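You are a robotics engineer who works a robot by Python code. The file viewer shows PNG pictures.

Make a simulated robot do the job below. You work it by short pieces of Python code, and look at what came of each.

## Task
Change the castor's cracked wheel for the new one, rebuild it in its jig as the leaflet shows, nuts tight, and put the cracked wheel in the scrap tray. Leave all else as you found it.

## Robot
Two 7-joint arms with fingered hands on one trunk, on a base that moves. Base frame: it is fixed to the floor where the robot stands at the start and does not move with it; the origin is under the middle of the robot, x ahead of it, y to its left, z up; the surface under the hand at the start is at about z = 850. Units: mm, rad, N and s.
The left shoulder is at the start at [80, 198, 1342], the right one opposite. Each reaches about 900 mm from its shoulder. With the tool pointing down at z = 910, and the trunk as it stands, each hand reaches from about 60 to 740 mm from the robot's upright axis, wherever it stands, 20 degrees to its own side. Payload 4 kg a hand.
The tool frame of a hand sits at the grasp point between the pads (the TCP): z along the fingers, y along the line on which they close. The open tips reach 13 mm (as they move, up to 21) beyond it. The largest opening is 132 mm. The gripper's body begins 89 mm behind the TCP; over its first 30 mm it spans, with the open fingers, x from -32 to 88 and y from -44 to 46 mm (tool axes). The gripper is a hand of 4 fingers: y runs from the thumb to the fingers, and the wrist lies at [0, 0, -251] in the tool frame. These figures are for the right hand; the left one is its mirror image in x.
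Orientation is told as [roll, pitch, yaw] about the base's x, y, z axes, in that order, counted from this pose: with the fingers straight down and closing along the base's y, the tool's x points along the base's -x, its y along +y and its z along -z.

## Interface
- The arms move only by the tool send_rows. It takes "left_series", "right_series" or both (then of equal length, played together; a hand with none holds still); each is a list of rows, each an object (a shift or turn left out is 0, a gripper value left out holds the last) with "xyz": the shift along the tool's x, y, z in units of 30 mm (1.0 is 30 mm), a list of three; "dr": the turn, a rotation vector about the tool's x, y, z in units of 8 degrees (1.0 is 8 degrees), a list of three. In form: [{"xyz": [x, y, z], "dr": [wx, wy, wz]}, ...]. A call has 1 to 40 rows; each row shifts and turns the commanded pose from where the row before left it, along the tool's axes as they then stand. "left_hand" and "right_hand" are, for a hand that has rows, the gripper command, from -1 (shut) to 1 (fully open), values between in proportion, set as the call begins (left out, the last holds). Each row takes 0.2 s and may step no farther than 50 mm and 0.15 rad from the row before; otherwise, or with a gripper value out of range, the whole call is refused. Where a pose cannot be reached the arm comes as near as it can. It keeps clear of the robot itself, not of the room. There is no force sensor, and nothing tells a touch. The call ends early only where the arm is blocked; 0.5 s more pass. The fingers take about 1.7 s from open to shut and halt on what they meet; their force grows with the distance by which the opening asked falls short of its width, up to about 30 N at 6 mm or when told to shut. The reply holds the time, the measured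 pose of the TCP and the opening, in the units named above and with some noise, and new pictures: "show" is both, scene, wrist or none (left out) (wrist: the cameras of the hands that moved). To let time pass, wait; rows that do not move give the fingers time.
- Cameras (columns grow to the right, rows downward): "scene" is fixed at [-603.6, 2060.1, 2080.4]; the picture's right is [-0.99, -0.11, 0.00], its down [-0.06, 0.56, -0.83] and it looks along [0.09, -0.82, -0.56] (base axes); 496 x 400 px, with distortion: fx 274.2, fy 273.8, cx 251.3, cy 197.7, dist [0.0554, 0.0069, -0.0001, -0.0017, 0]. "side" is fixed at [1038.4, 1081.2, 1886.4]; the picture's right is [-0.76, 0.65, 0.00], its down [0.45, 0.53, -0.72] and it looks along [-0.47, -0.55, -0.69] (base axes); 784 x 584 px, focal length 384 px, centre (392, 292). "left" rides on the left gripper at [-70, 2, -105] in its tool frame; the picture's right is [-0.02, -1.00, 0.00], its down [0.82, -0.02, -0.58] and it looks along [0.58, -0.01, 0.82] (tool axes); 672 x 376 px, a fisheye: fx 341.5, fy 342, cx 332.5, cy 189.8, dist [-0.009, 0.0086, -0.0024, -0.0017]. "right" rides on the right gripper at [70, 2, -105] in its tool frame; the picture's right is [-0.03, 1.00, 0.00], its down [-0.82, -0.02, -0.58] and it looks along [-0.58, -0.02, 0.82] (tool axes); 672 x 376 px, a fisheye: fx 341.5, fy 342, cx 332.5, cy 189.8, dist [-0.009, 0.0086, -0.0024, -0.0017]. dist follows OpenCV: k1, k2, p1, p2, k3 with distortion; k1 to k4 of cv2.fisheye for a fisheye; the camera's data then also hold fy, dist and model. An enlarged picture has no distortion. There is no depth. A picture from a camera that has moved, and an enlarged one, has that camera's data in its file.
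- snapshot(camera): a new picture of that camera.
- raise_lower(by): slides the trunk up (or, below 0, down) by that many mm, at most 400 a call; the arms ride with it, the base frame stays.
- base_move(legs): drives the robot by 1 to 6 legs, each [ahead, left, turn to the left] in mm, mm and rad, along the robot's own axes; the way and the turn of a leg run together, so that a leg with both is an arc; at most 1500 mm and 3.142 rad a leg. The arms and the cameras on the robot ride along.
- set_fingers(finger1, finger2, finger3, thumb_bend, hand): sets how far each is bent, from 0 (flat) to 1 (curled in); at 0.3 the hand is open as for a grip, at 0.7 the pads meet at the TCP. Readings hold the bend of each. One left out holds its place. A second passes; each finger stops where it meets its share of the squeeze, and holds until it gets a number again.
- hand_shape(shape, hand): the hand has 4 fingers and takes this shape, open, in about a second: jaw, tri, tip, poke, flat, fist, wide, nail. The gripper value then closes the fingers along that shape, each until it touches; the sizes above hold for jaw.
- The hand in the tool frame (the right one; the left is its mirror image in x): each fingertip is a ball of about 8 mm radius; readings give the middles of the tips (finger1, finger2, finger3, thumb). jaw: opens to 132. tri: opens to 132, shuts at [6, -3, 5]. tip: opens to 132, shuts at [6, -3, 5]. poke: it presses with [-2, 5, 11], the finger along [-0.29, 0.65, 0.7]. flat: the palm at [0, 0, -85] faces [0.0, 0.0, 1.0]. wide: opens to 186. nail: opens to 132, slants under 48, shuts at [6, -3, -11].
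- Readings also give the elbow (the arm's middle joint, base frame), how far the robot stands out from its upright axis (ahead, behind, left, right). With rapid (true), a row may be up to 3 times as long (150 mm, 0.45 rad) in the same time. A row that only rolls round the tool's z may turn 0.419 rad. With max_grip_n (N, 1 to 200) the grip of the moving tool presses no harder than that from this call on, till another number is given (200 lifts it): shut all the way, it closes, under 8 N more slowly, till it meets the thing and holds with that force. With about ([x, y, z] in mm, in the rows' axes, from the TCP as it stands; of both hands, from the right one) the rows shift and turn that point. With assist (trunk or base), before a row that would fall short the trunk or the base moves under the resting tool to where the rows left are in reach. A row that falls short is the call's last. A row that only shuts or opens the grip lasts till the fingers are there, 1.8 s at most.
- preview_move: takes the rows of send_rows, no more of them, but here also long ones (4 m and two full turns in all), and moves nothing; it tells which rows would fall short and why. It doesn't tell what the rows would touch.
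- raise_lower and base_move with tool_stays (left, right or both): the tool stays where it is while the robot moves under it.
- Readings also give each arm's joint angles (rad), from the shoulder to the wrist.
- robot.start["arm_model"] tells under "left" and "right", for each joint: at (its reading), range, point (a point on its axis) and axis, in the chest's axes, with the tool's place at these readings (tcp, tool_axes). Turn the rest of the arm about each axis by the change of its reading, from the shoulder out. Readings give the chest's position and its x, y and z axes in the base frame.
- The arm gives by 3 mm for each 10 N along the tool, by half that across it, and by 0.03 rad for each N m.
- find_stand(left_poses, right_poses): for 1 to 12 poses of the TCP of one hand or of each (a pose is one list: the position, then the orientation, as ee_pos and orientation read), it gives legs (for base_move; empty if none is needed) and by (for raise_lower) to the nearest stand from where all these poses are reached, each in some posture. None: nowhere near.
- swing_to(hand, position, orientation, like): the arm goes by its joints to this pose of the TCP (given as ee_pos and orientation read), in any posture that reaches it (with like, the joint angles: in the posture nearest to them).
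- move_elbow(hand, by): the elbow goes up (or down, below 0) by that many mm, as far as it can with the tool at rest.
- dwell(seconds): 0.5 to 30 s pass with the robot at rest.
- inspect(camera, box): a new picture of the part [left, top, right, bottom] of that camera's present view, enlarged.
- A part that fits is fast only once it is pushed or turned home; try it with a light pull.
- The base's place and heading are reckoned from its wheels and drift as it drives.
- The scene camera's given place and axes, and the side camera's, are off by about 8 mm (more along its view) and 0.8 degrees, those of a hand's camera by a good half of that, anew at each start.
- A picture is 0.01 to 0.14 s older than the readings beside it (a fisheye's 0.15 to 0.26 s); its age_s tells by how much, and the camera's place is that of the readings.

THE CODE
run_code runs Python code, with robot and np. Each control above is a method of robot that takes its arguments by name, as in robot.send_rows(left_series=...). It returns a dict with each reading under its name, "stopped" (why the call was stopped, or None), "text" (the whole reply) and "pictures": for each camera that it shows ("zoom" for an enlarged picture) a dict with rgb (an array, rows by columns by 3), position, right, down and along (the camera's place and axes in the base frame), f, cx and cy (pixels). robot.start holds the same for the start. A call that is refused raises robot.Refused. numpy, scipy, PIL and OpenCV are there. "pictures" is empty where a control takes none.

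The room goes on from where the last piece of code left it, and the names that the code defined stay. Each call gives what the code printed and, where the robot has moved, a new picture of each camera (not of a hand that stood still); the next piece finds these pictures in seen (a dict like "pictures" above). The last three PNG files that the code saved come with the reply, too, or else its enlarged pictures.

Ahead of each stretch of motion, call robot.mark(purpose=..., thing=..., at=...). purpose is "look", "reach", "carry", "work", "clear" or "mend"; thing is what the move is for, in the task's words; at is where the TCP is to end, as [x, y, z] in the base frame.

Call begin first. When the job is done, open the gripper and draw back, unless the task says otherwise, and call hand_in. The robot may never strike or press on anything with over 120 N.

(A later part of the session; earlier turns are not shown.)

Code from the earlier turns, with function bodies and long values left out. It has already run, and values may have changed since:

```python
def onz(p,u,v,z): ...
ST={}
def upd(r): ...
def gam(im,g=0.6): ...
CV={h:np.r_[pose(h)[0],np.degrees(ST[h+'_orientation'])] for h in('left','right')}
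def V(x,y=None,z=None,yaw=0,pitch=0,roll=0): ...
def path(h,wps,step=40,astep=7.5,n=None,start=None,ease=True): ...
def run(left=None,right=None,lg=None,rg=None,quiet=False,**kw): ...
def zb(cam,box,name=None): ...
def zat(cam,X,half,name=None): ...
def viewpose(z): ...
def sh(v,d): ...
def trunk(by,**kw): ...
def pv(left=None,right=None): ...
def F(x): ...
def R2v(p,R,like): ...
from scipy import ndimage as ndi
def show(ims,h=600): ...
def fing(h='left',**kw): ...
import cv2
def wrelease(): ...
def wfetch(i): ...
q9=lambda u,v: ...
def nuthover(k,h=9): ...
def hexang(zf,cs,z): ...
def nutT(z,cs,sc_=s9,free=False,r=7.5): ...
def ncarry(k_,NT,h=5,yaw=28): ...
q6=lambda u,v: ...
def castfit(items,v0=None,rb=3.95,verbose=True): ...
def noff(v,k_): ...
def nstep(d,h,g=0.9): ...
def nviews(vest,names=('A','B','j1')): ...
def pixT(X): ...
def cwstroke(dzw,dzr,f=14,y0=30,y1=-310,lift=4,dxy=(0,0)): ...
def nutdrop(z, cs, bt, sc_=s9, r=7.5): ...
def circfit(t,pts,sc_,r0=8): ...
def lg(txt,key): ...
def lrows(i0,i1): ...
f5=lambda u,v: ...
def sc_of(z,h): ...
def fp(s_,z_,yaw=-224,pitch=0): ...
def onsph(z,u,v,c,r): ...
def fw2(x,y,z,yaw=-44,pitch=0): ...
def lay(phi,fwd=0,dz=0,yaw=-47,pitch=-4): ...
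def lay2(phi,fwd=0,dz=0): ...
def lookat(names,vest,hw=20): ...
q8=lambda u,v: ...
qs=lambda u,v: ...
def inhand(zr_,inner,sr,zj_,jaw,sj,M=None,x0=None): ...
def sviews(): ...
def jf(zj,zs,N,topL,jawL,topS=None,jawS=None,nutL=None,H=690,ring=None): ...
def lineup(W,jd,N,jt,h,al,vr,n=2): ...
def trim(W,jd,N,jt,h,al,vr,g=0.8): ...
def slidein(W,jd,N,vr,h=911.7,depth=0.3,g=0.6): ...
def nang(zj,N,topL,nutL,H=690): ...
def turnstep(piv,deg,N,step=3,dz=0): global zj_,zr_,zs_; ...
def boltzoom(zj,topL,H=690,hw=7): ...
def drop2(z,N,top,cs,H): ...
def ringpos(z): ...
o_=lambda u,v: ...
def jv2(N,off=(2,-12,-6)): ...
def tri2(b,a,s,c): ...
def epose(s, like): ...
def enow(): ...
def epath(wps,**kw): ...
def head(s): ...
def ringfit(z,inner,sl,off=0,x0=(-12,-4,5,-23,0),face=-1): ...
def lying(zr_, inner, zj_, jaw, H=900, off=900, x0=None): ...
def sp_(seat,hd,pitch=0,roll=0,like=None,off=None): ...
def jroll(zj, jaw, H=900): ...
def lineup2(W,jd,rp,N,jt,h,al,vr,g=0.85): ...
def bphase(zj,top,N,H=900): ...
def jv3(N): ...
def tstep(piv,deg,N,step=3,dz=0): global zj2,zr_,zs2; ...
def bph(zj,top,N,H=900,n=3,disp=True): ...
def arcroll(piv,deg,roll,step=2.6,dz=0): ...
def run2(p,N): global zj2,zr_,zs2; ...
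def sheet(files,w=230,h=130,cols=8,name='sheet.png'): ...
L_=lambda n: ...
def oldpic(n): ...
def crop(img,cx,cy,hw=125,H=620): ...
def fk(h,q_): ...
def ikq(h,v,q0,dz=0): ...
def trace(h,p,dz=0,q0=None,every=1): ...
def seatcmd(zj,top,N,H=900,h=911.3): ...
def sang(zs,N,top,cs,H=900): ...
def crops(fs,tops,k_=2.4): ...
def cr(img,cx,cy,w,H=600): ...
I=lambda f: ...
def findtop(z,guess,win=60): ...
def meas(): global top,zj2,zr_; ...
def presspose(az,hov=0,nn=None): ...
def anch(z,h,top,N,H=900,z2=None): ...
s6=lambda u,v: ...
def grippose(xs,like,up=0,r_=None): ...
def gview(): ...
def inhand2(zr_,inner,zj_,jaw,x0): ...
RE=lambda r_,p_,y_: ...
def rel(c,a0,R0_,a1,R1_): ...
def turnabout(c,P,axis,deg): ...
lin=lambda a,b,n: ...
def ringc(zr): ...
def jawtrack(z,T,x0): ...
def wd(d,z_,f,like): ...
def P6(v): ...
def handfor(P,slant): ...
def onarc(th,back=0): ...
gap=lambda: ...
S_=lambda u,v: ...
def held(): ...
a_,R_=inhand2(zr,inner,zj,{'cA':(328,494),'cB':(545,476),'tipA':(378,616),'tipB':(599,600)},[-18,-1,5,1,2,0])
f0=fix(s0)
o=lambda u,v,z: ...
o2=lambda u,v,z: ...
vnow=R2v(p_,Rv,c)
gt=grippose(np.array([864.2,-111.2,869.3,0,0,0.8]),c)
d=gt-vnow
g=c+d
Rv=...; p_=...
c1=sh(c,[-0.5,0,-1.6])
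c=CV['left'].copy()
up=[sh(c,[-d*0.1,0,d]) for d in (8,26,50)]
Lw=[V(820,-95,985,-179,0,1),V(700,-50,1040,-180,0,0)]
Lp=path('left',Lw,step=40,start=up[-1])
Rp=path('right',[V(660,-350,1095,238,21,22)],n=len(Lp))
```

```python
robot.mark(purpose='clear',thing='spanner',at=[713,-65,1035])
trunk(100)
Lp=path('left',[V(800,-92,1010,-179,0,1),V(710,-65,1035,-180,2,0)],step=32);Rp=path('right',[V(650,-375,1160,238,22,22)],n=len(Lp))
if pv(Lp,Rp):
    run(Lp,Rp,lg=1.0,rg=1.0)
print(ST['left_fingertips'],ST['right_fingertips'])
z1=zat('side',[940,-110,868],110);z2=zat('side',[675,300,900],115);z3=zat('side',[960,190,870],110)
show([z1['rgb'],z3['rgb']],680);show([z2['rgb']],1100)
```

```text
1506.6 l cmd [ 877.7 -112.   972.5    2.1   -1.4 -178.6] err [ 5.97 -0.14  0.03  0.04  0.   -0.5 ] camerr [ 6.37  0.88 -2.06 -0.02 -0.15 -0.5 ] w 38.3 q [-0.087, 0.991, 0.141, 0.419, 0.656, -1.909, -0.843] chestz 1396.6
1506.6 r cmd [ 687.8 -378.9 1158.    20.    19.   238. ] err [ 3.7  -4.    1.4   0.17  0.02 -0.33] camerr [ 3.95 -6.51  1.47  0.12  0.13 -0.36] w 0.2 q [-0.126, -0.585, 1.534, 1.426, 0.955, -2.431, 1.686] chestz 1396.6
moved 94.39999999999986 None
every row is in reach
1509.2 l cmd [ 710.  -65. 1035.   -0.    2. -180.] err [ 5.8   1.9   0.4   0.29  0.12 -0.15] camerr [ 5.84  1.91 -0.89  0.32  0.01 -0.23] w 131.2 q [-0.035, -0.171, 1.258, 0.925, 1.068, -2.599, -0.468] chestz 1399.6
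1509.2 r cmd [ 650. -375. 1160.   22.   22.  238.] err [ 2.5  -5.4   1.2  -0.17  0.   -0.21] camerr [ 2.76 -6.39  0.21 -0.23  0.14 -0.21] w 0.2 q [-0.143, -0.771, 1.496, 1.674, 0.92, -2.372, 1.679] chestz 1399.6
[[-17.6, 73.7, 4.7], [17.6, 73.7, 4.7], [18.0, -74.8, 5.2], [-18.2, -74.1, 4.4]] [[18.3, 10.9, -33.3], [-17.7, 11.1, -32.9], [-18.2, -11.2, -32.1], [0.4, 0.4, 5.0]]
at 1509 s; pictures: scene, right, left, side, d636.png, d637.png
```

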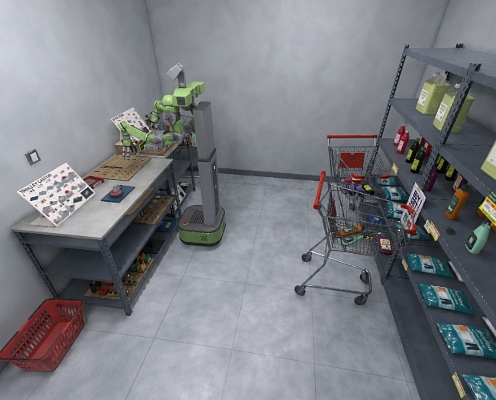

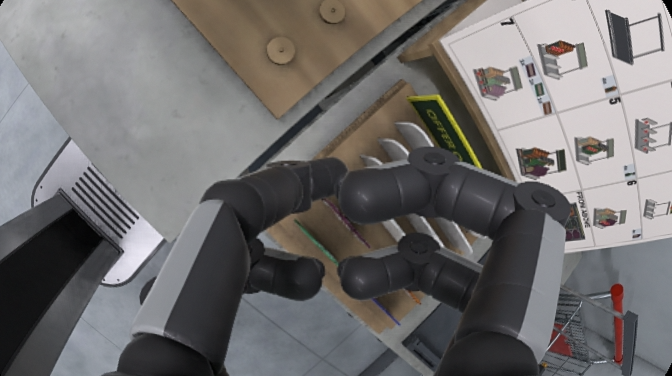

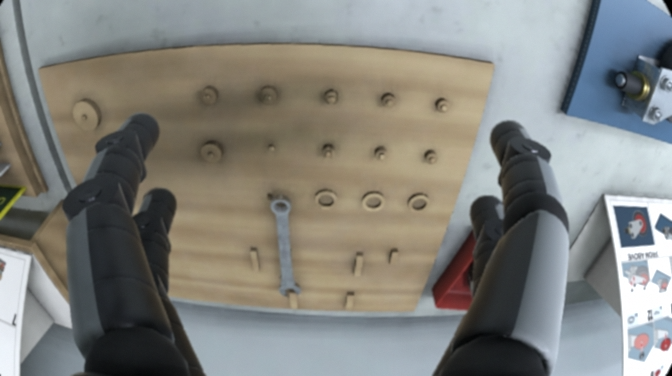

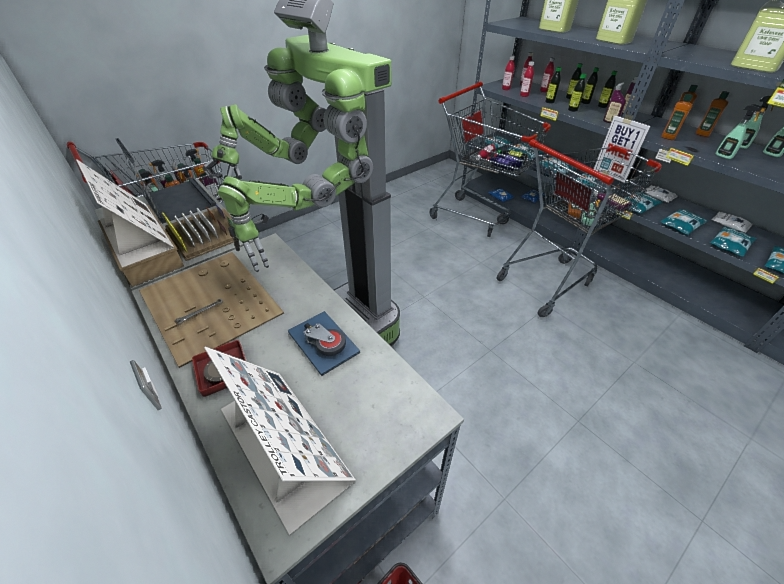

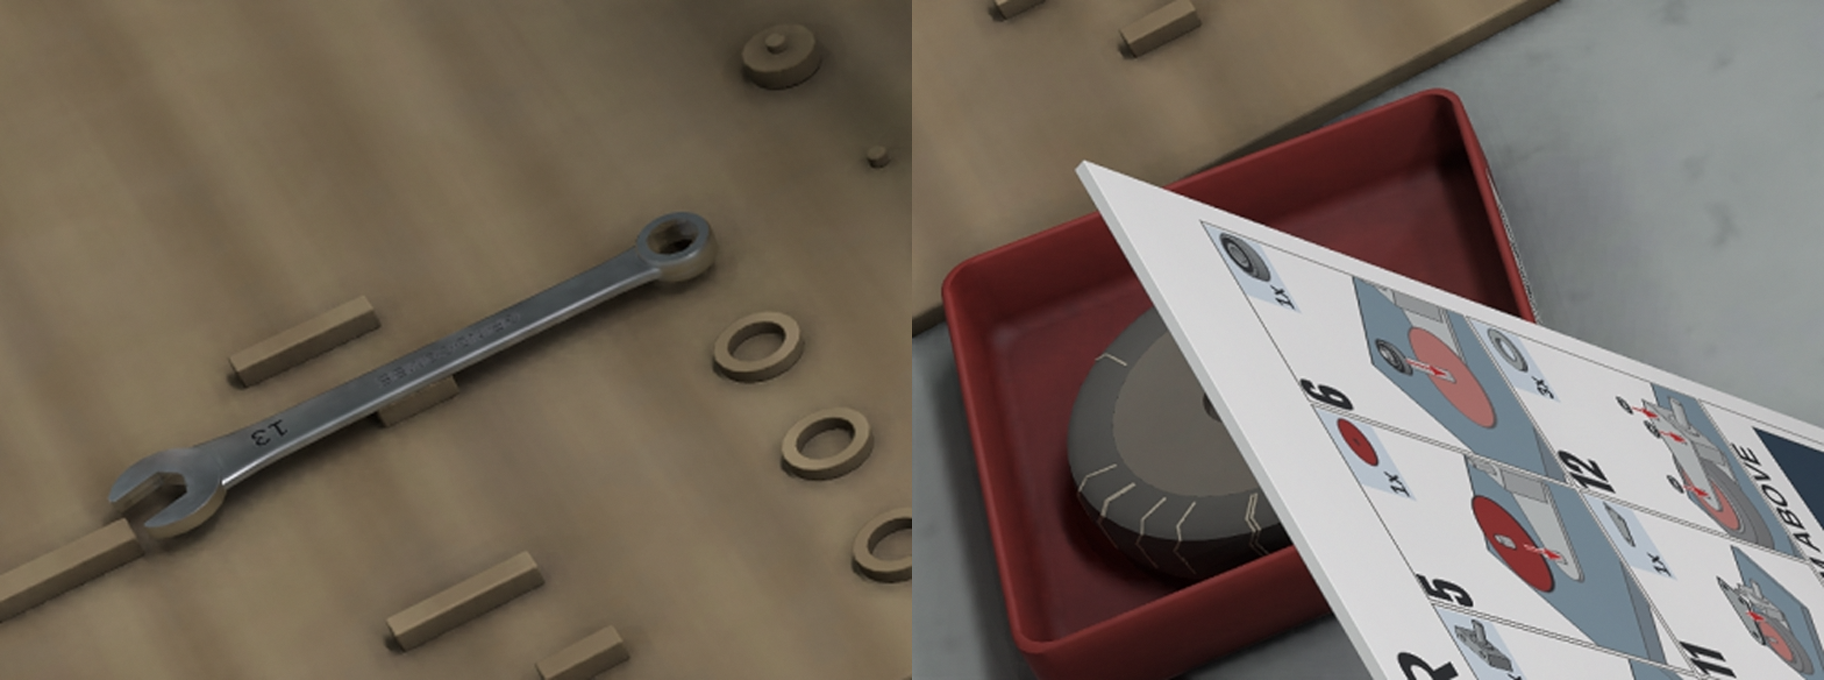

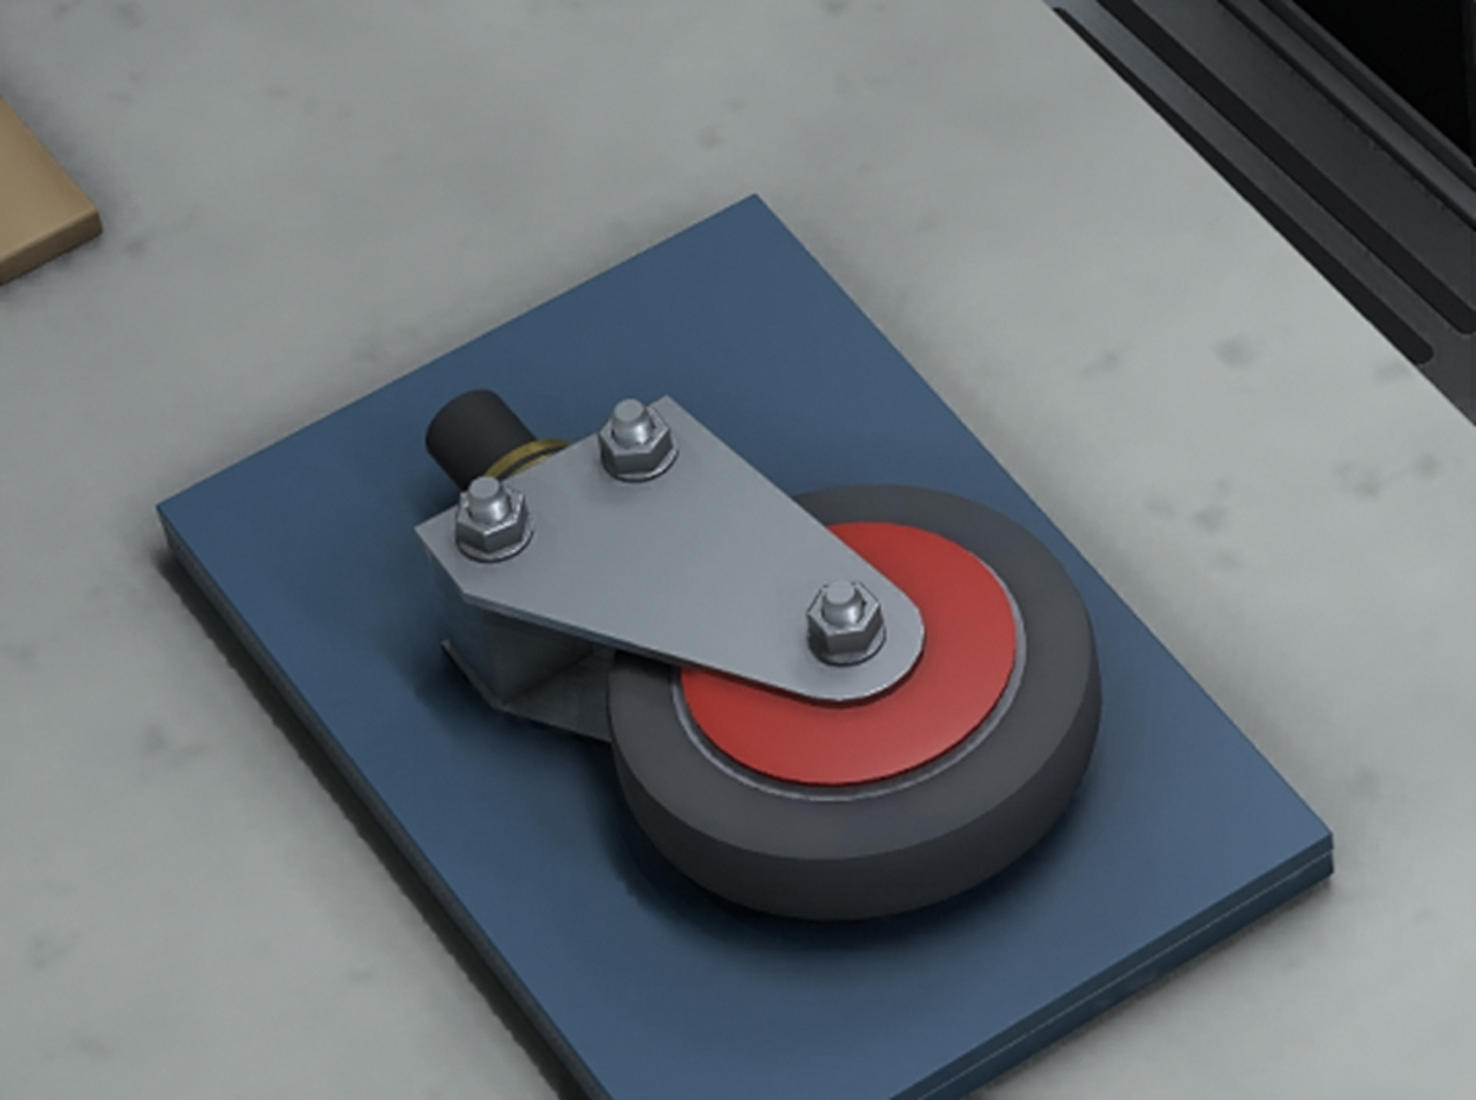

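```python
robot.mark(purpose='clear',thing='hands',at=[652,-380,1161])
r=upd(robot.hand_shape(shape='jaw',hand='right'));print(ST['right_fingertips'],ST['right_grip_width'],r['stopped'])
a=robot.snapshot(camera='side')['pictures']['side']['rgb'];b=robot.start['pictures']['side']['rgb']
cr=lambda im:cv2.resize(im[120:560,50:480],None,fx=2.1,fy=2.1,interpolation=cv2.INTER_CUBIC)
show([cr(b),cr(a)],920)
a2=robot.snapshot(camera='scene')['pictures']['scene']['rgb'];b2=robot.start['pictures']['scene']['rgb']
show([b2,a2],720)
```

```text
[[18.2, 72.4, 6.2], [-18.3, 72.7, 5.9], [-17.9, -71.4, 5.7], [15.4, -72.3, 5.9]] 130.8 None
at 1510 s; pictures: scene, right, side, d638.png, d639.png
```

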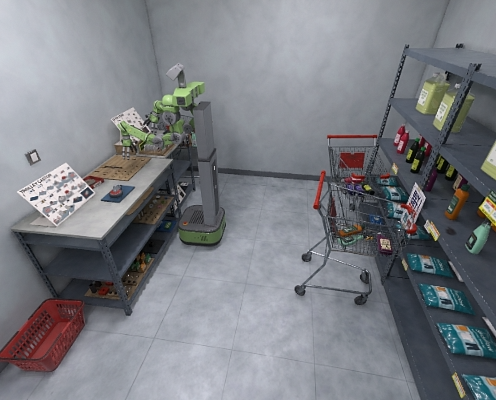

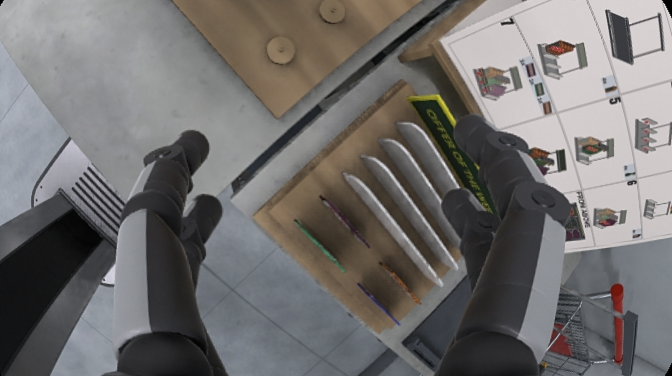

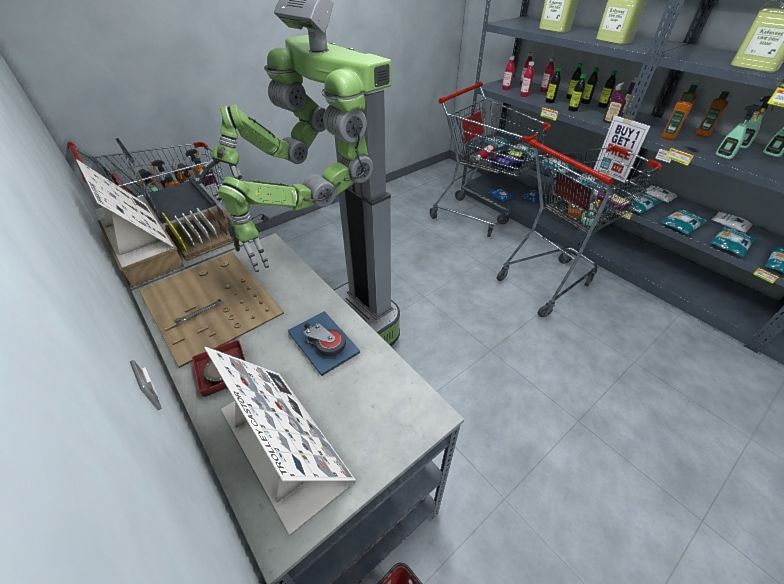

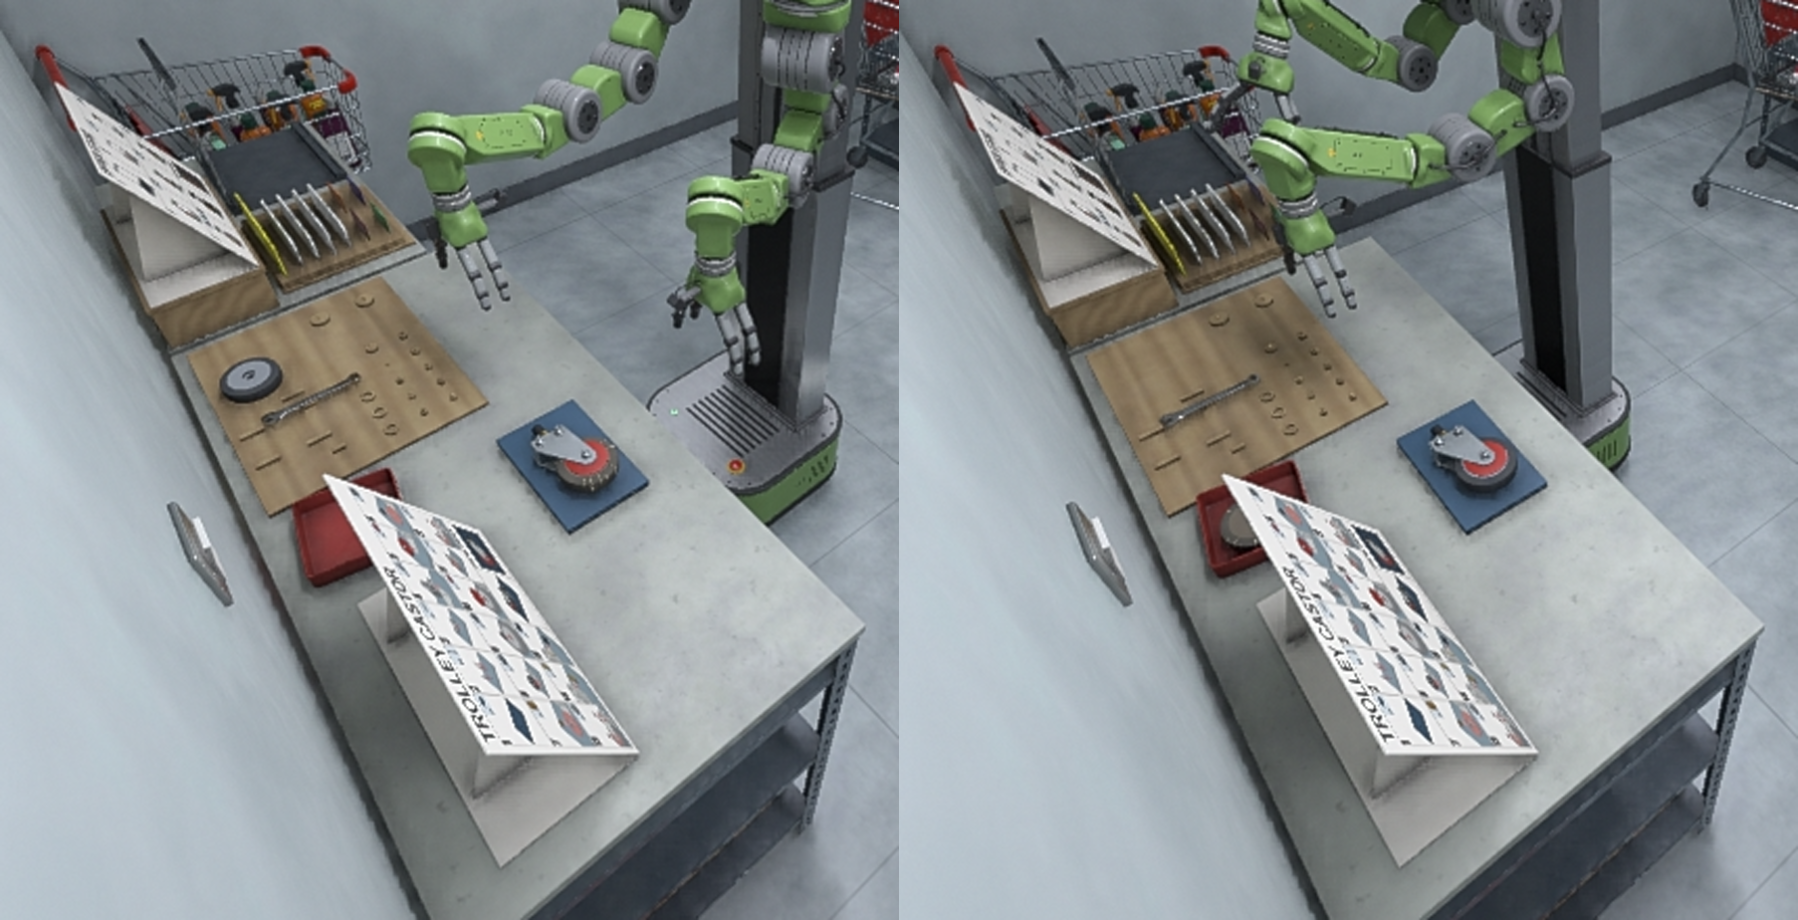

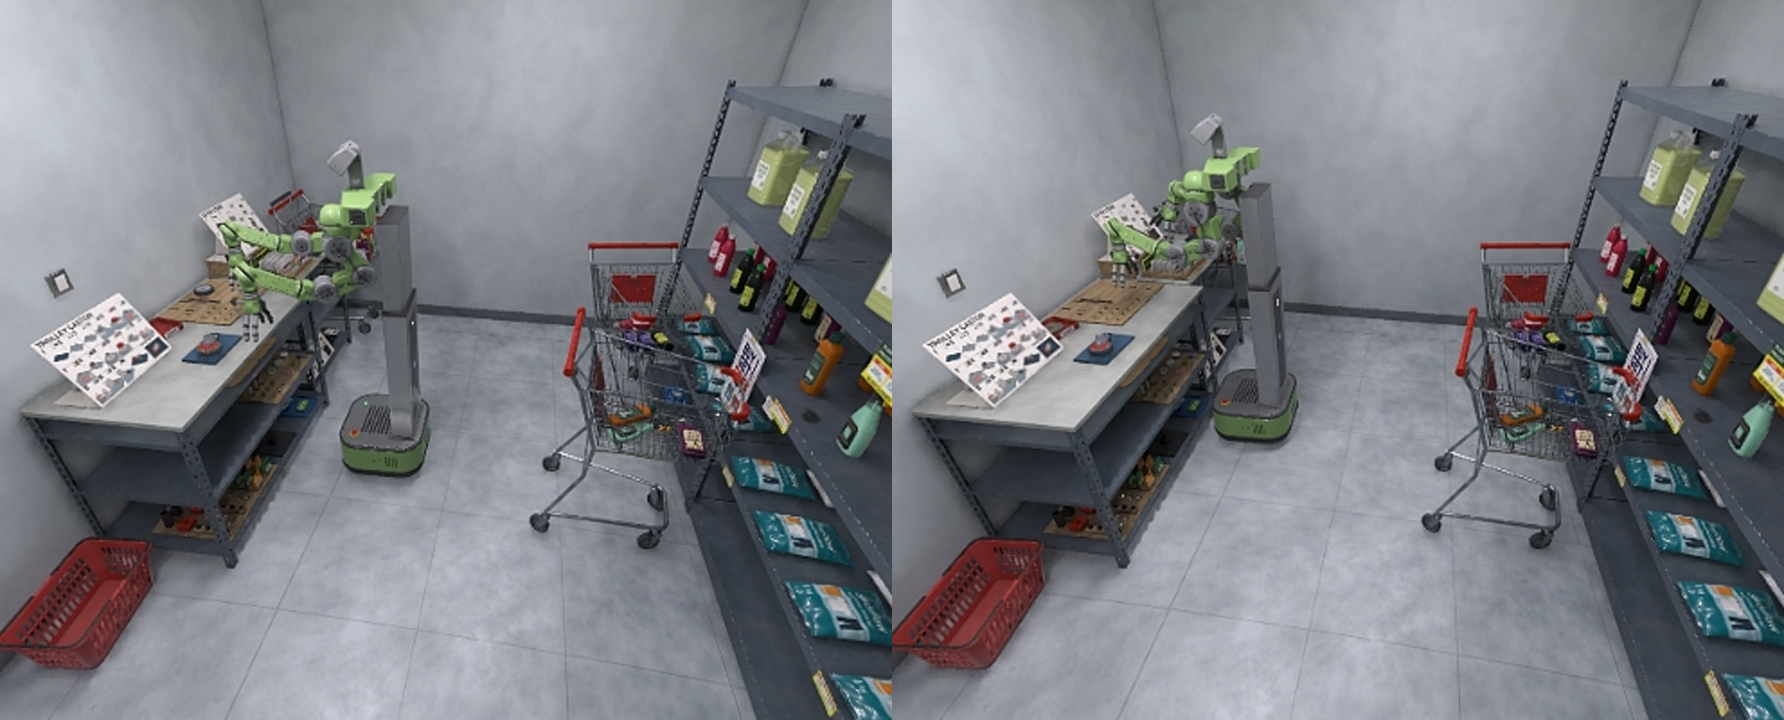

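```python
pre=cv2.imread('d622.png')[:,:784,::-1]
c3=lambda im:cv2.resize(np.ascontiguousarray(im[330:405,183:258]),None,fx=8,fy=8,interpolation=cv2.INTER_CUBIC)
show([c3(b),c3(pre),c3(a)],600)
def corners(im):
    I=c3(im).astype(float);M=(I[...,0]>1.7*I[...,1])&(I[...,0]>55);lab,n=ndi.label(M);sz=ndi.sum(M,lab,range(1,n+1));M=np.isin(lab,1+np.where(sz>3000)[0])
    v,u=np.nonzero(M);o=[]
    for d in [(-1,-0.4),(-0.4,1),(0.5,-1)]:
        i=np.argmax(u*d[0]+v*d[1]);o.append(onz(f0,183+u[i]/8,330+v[i]/8,885)[:2])
    return np.array(o)
k0=corners(b)
for n,im in [('before the last carry',pre),('now',a)]:
    k1=corners(im);print(n,(k1-k0).round(0).tolist(),'turn',np.degrees(np.arctan2(*(k1[2]-k1[0])[::-1])-np.arctan2(*(k0[2]-k0[0])[::-1])).round(1))
```

```text
before the last carry [[-13.0, -9.0], [-11.0, -13.0], [-12.0, -10.0]] turn 0.0
now [[-13.0, -9.0], [-11.0, -13.0], [-12.0, -10.0]] turn 0.0
at 1510 s; pictures: d640.png
```

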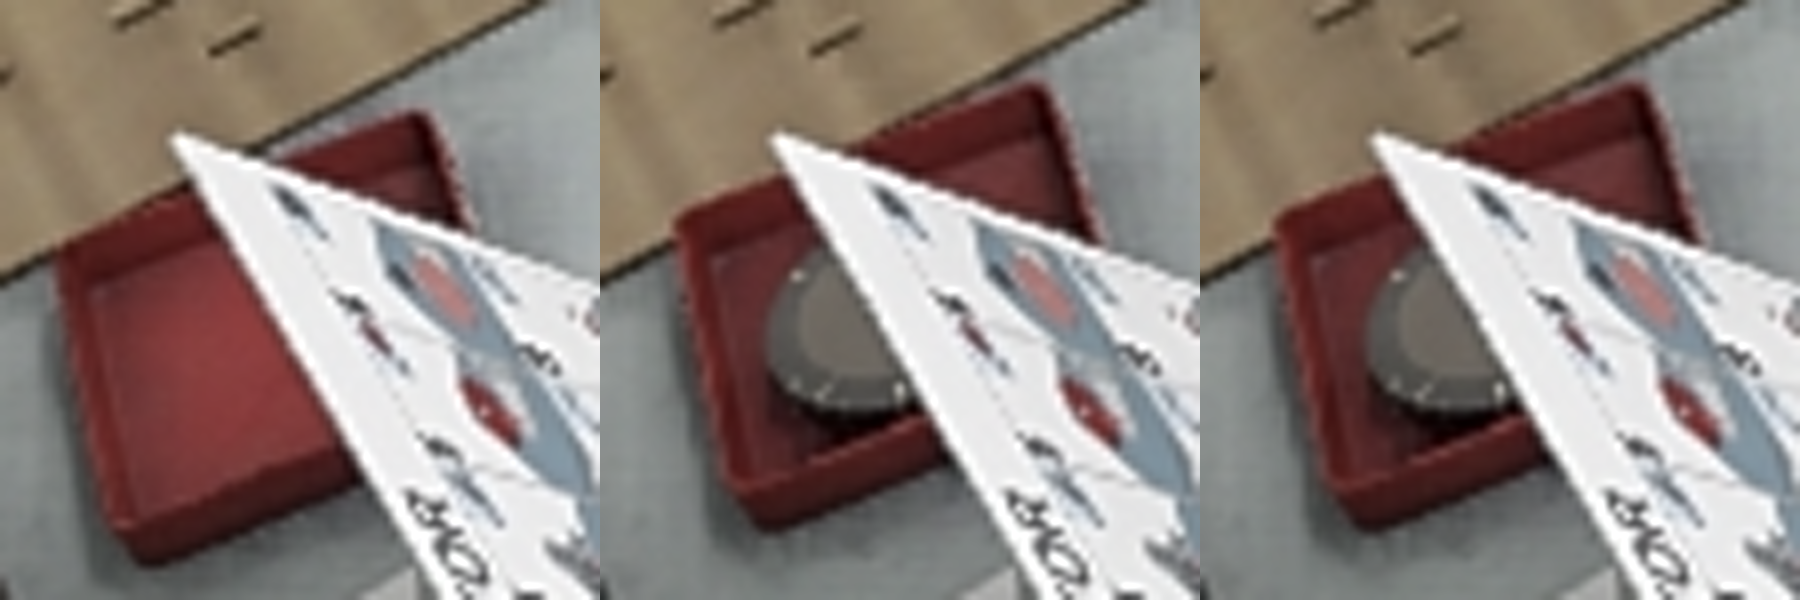

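Request:
hand_in()

```text
Handed in.
```

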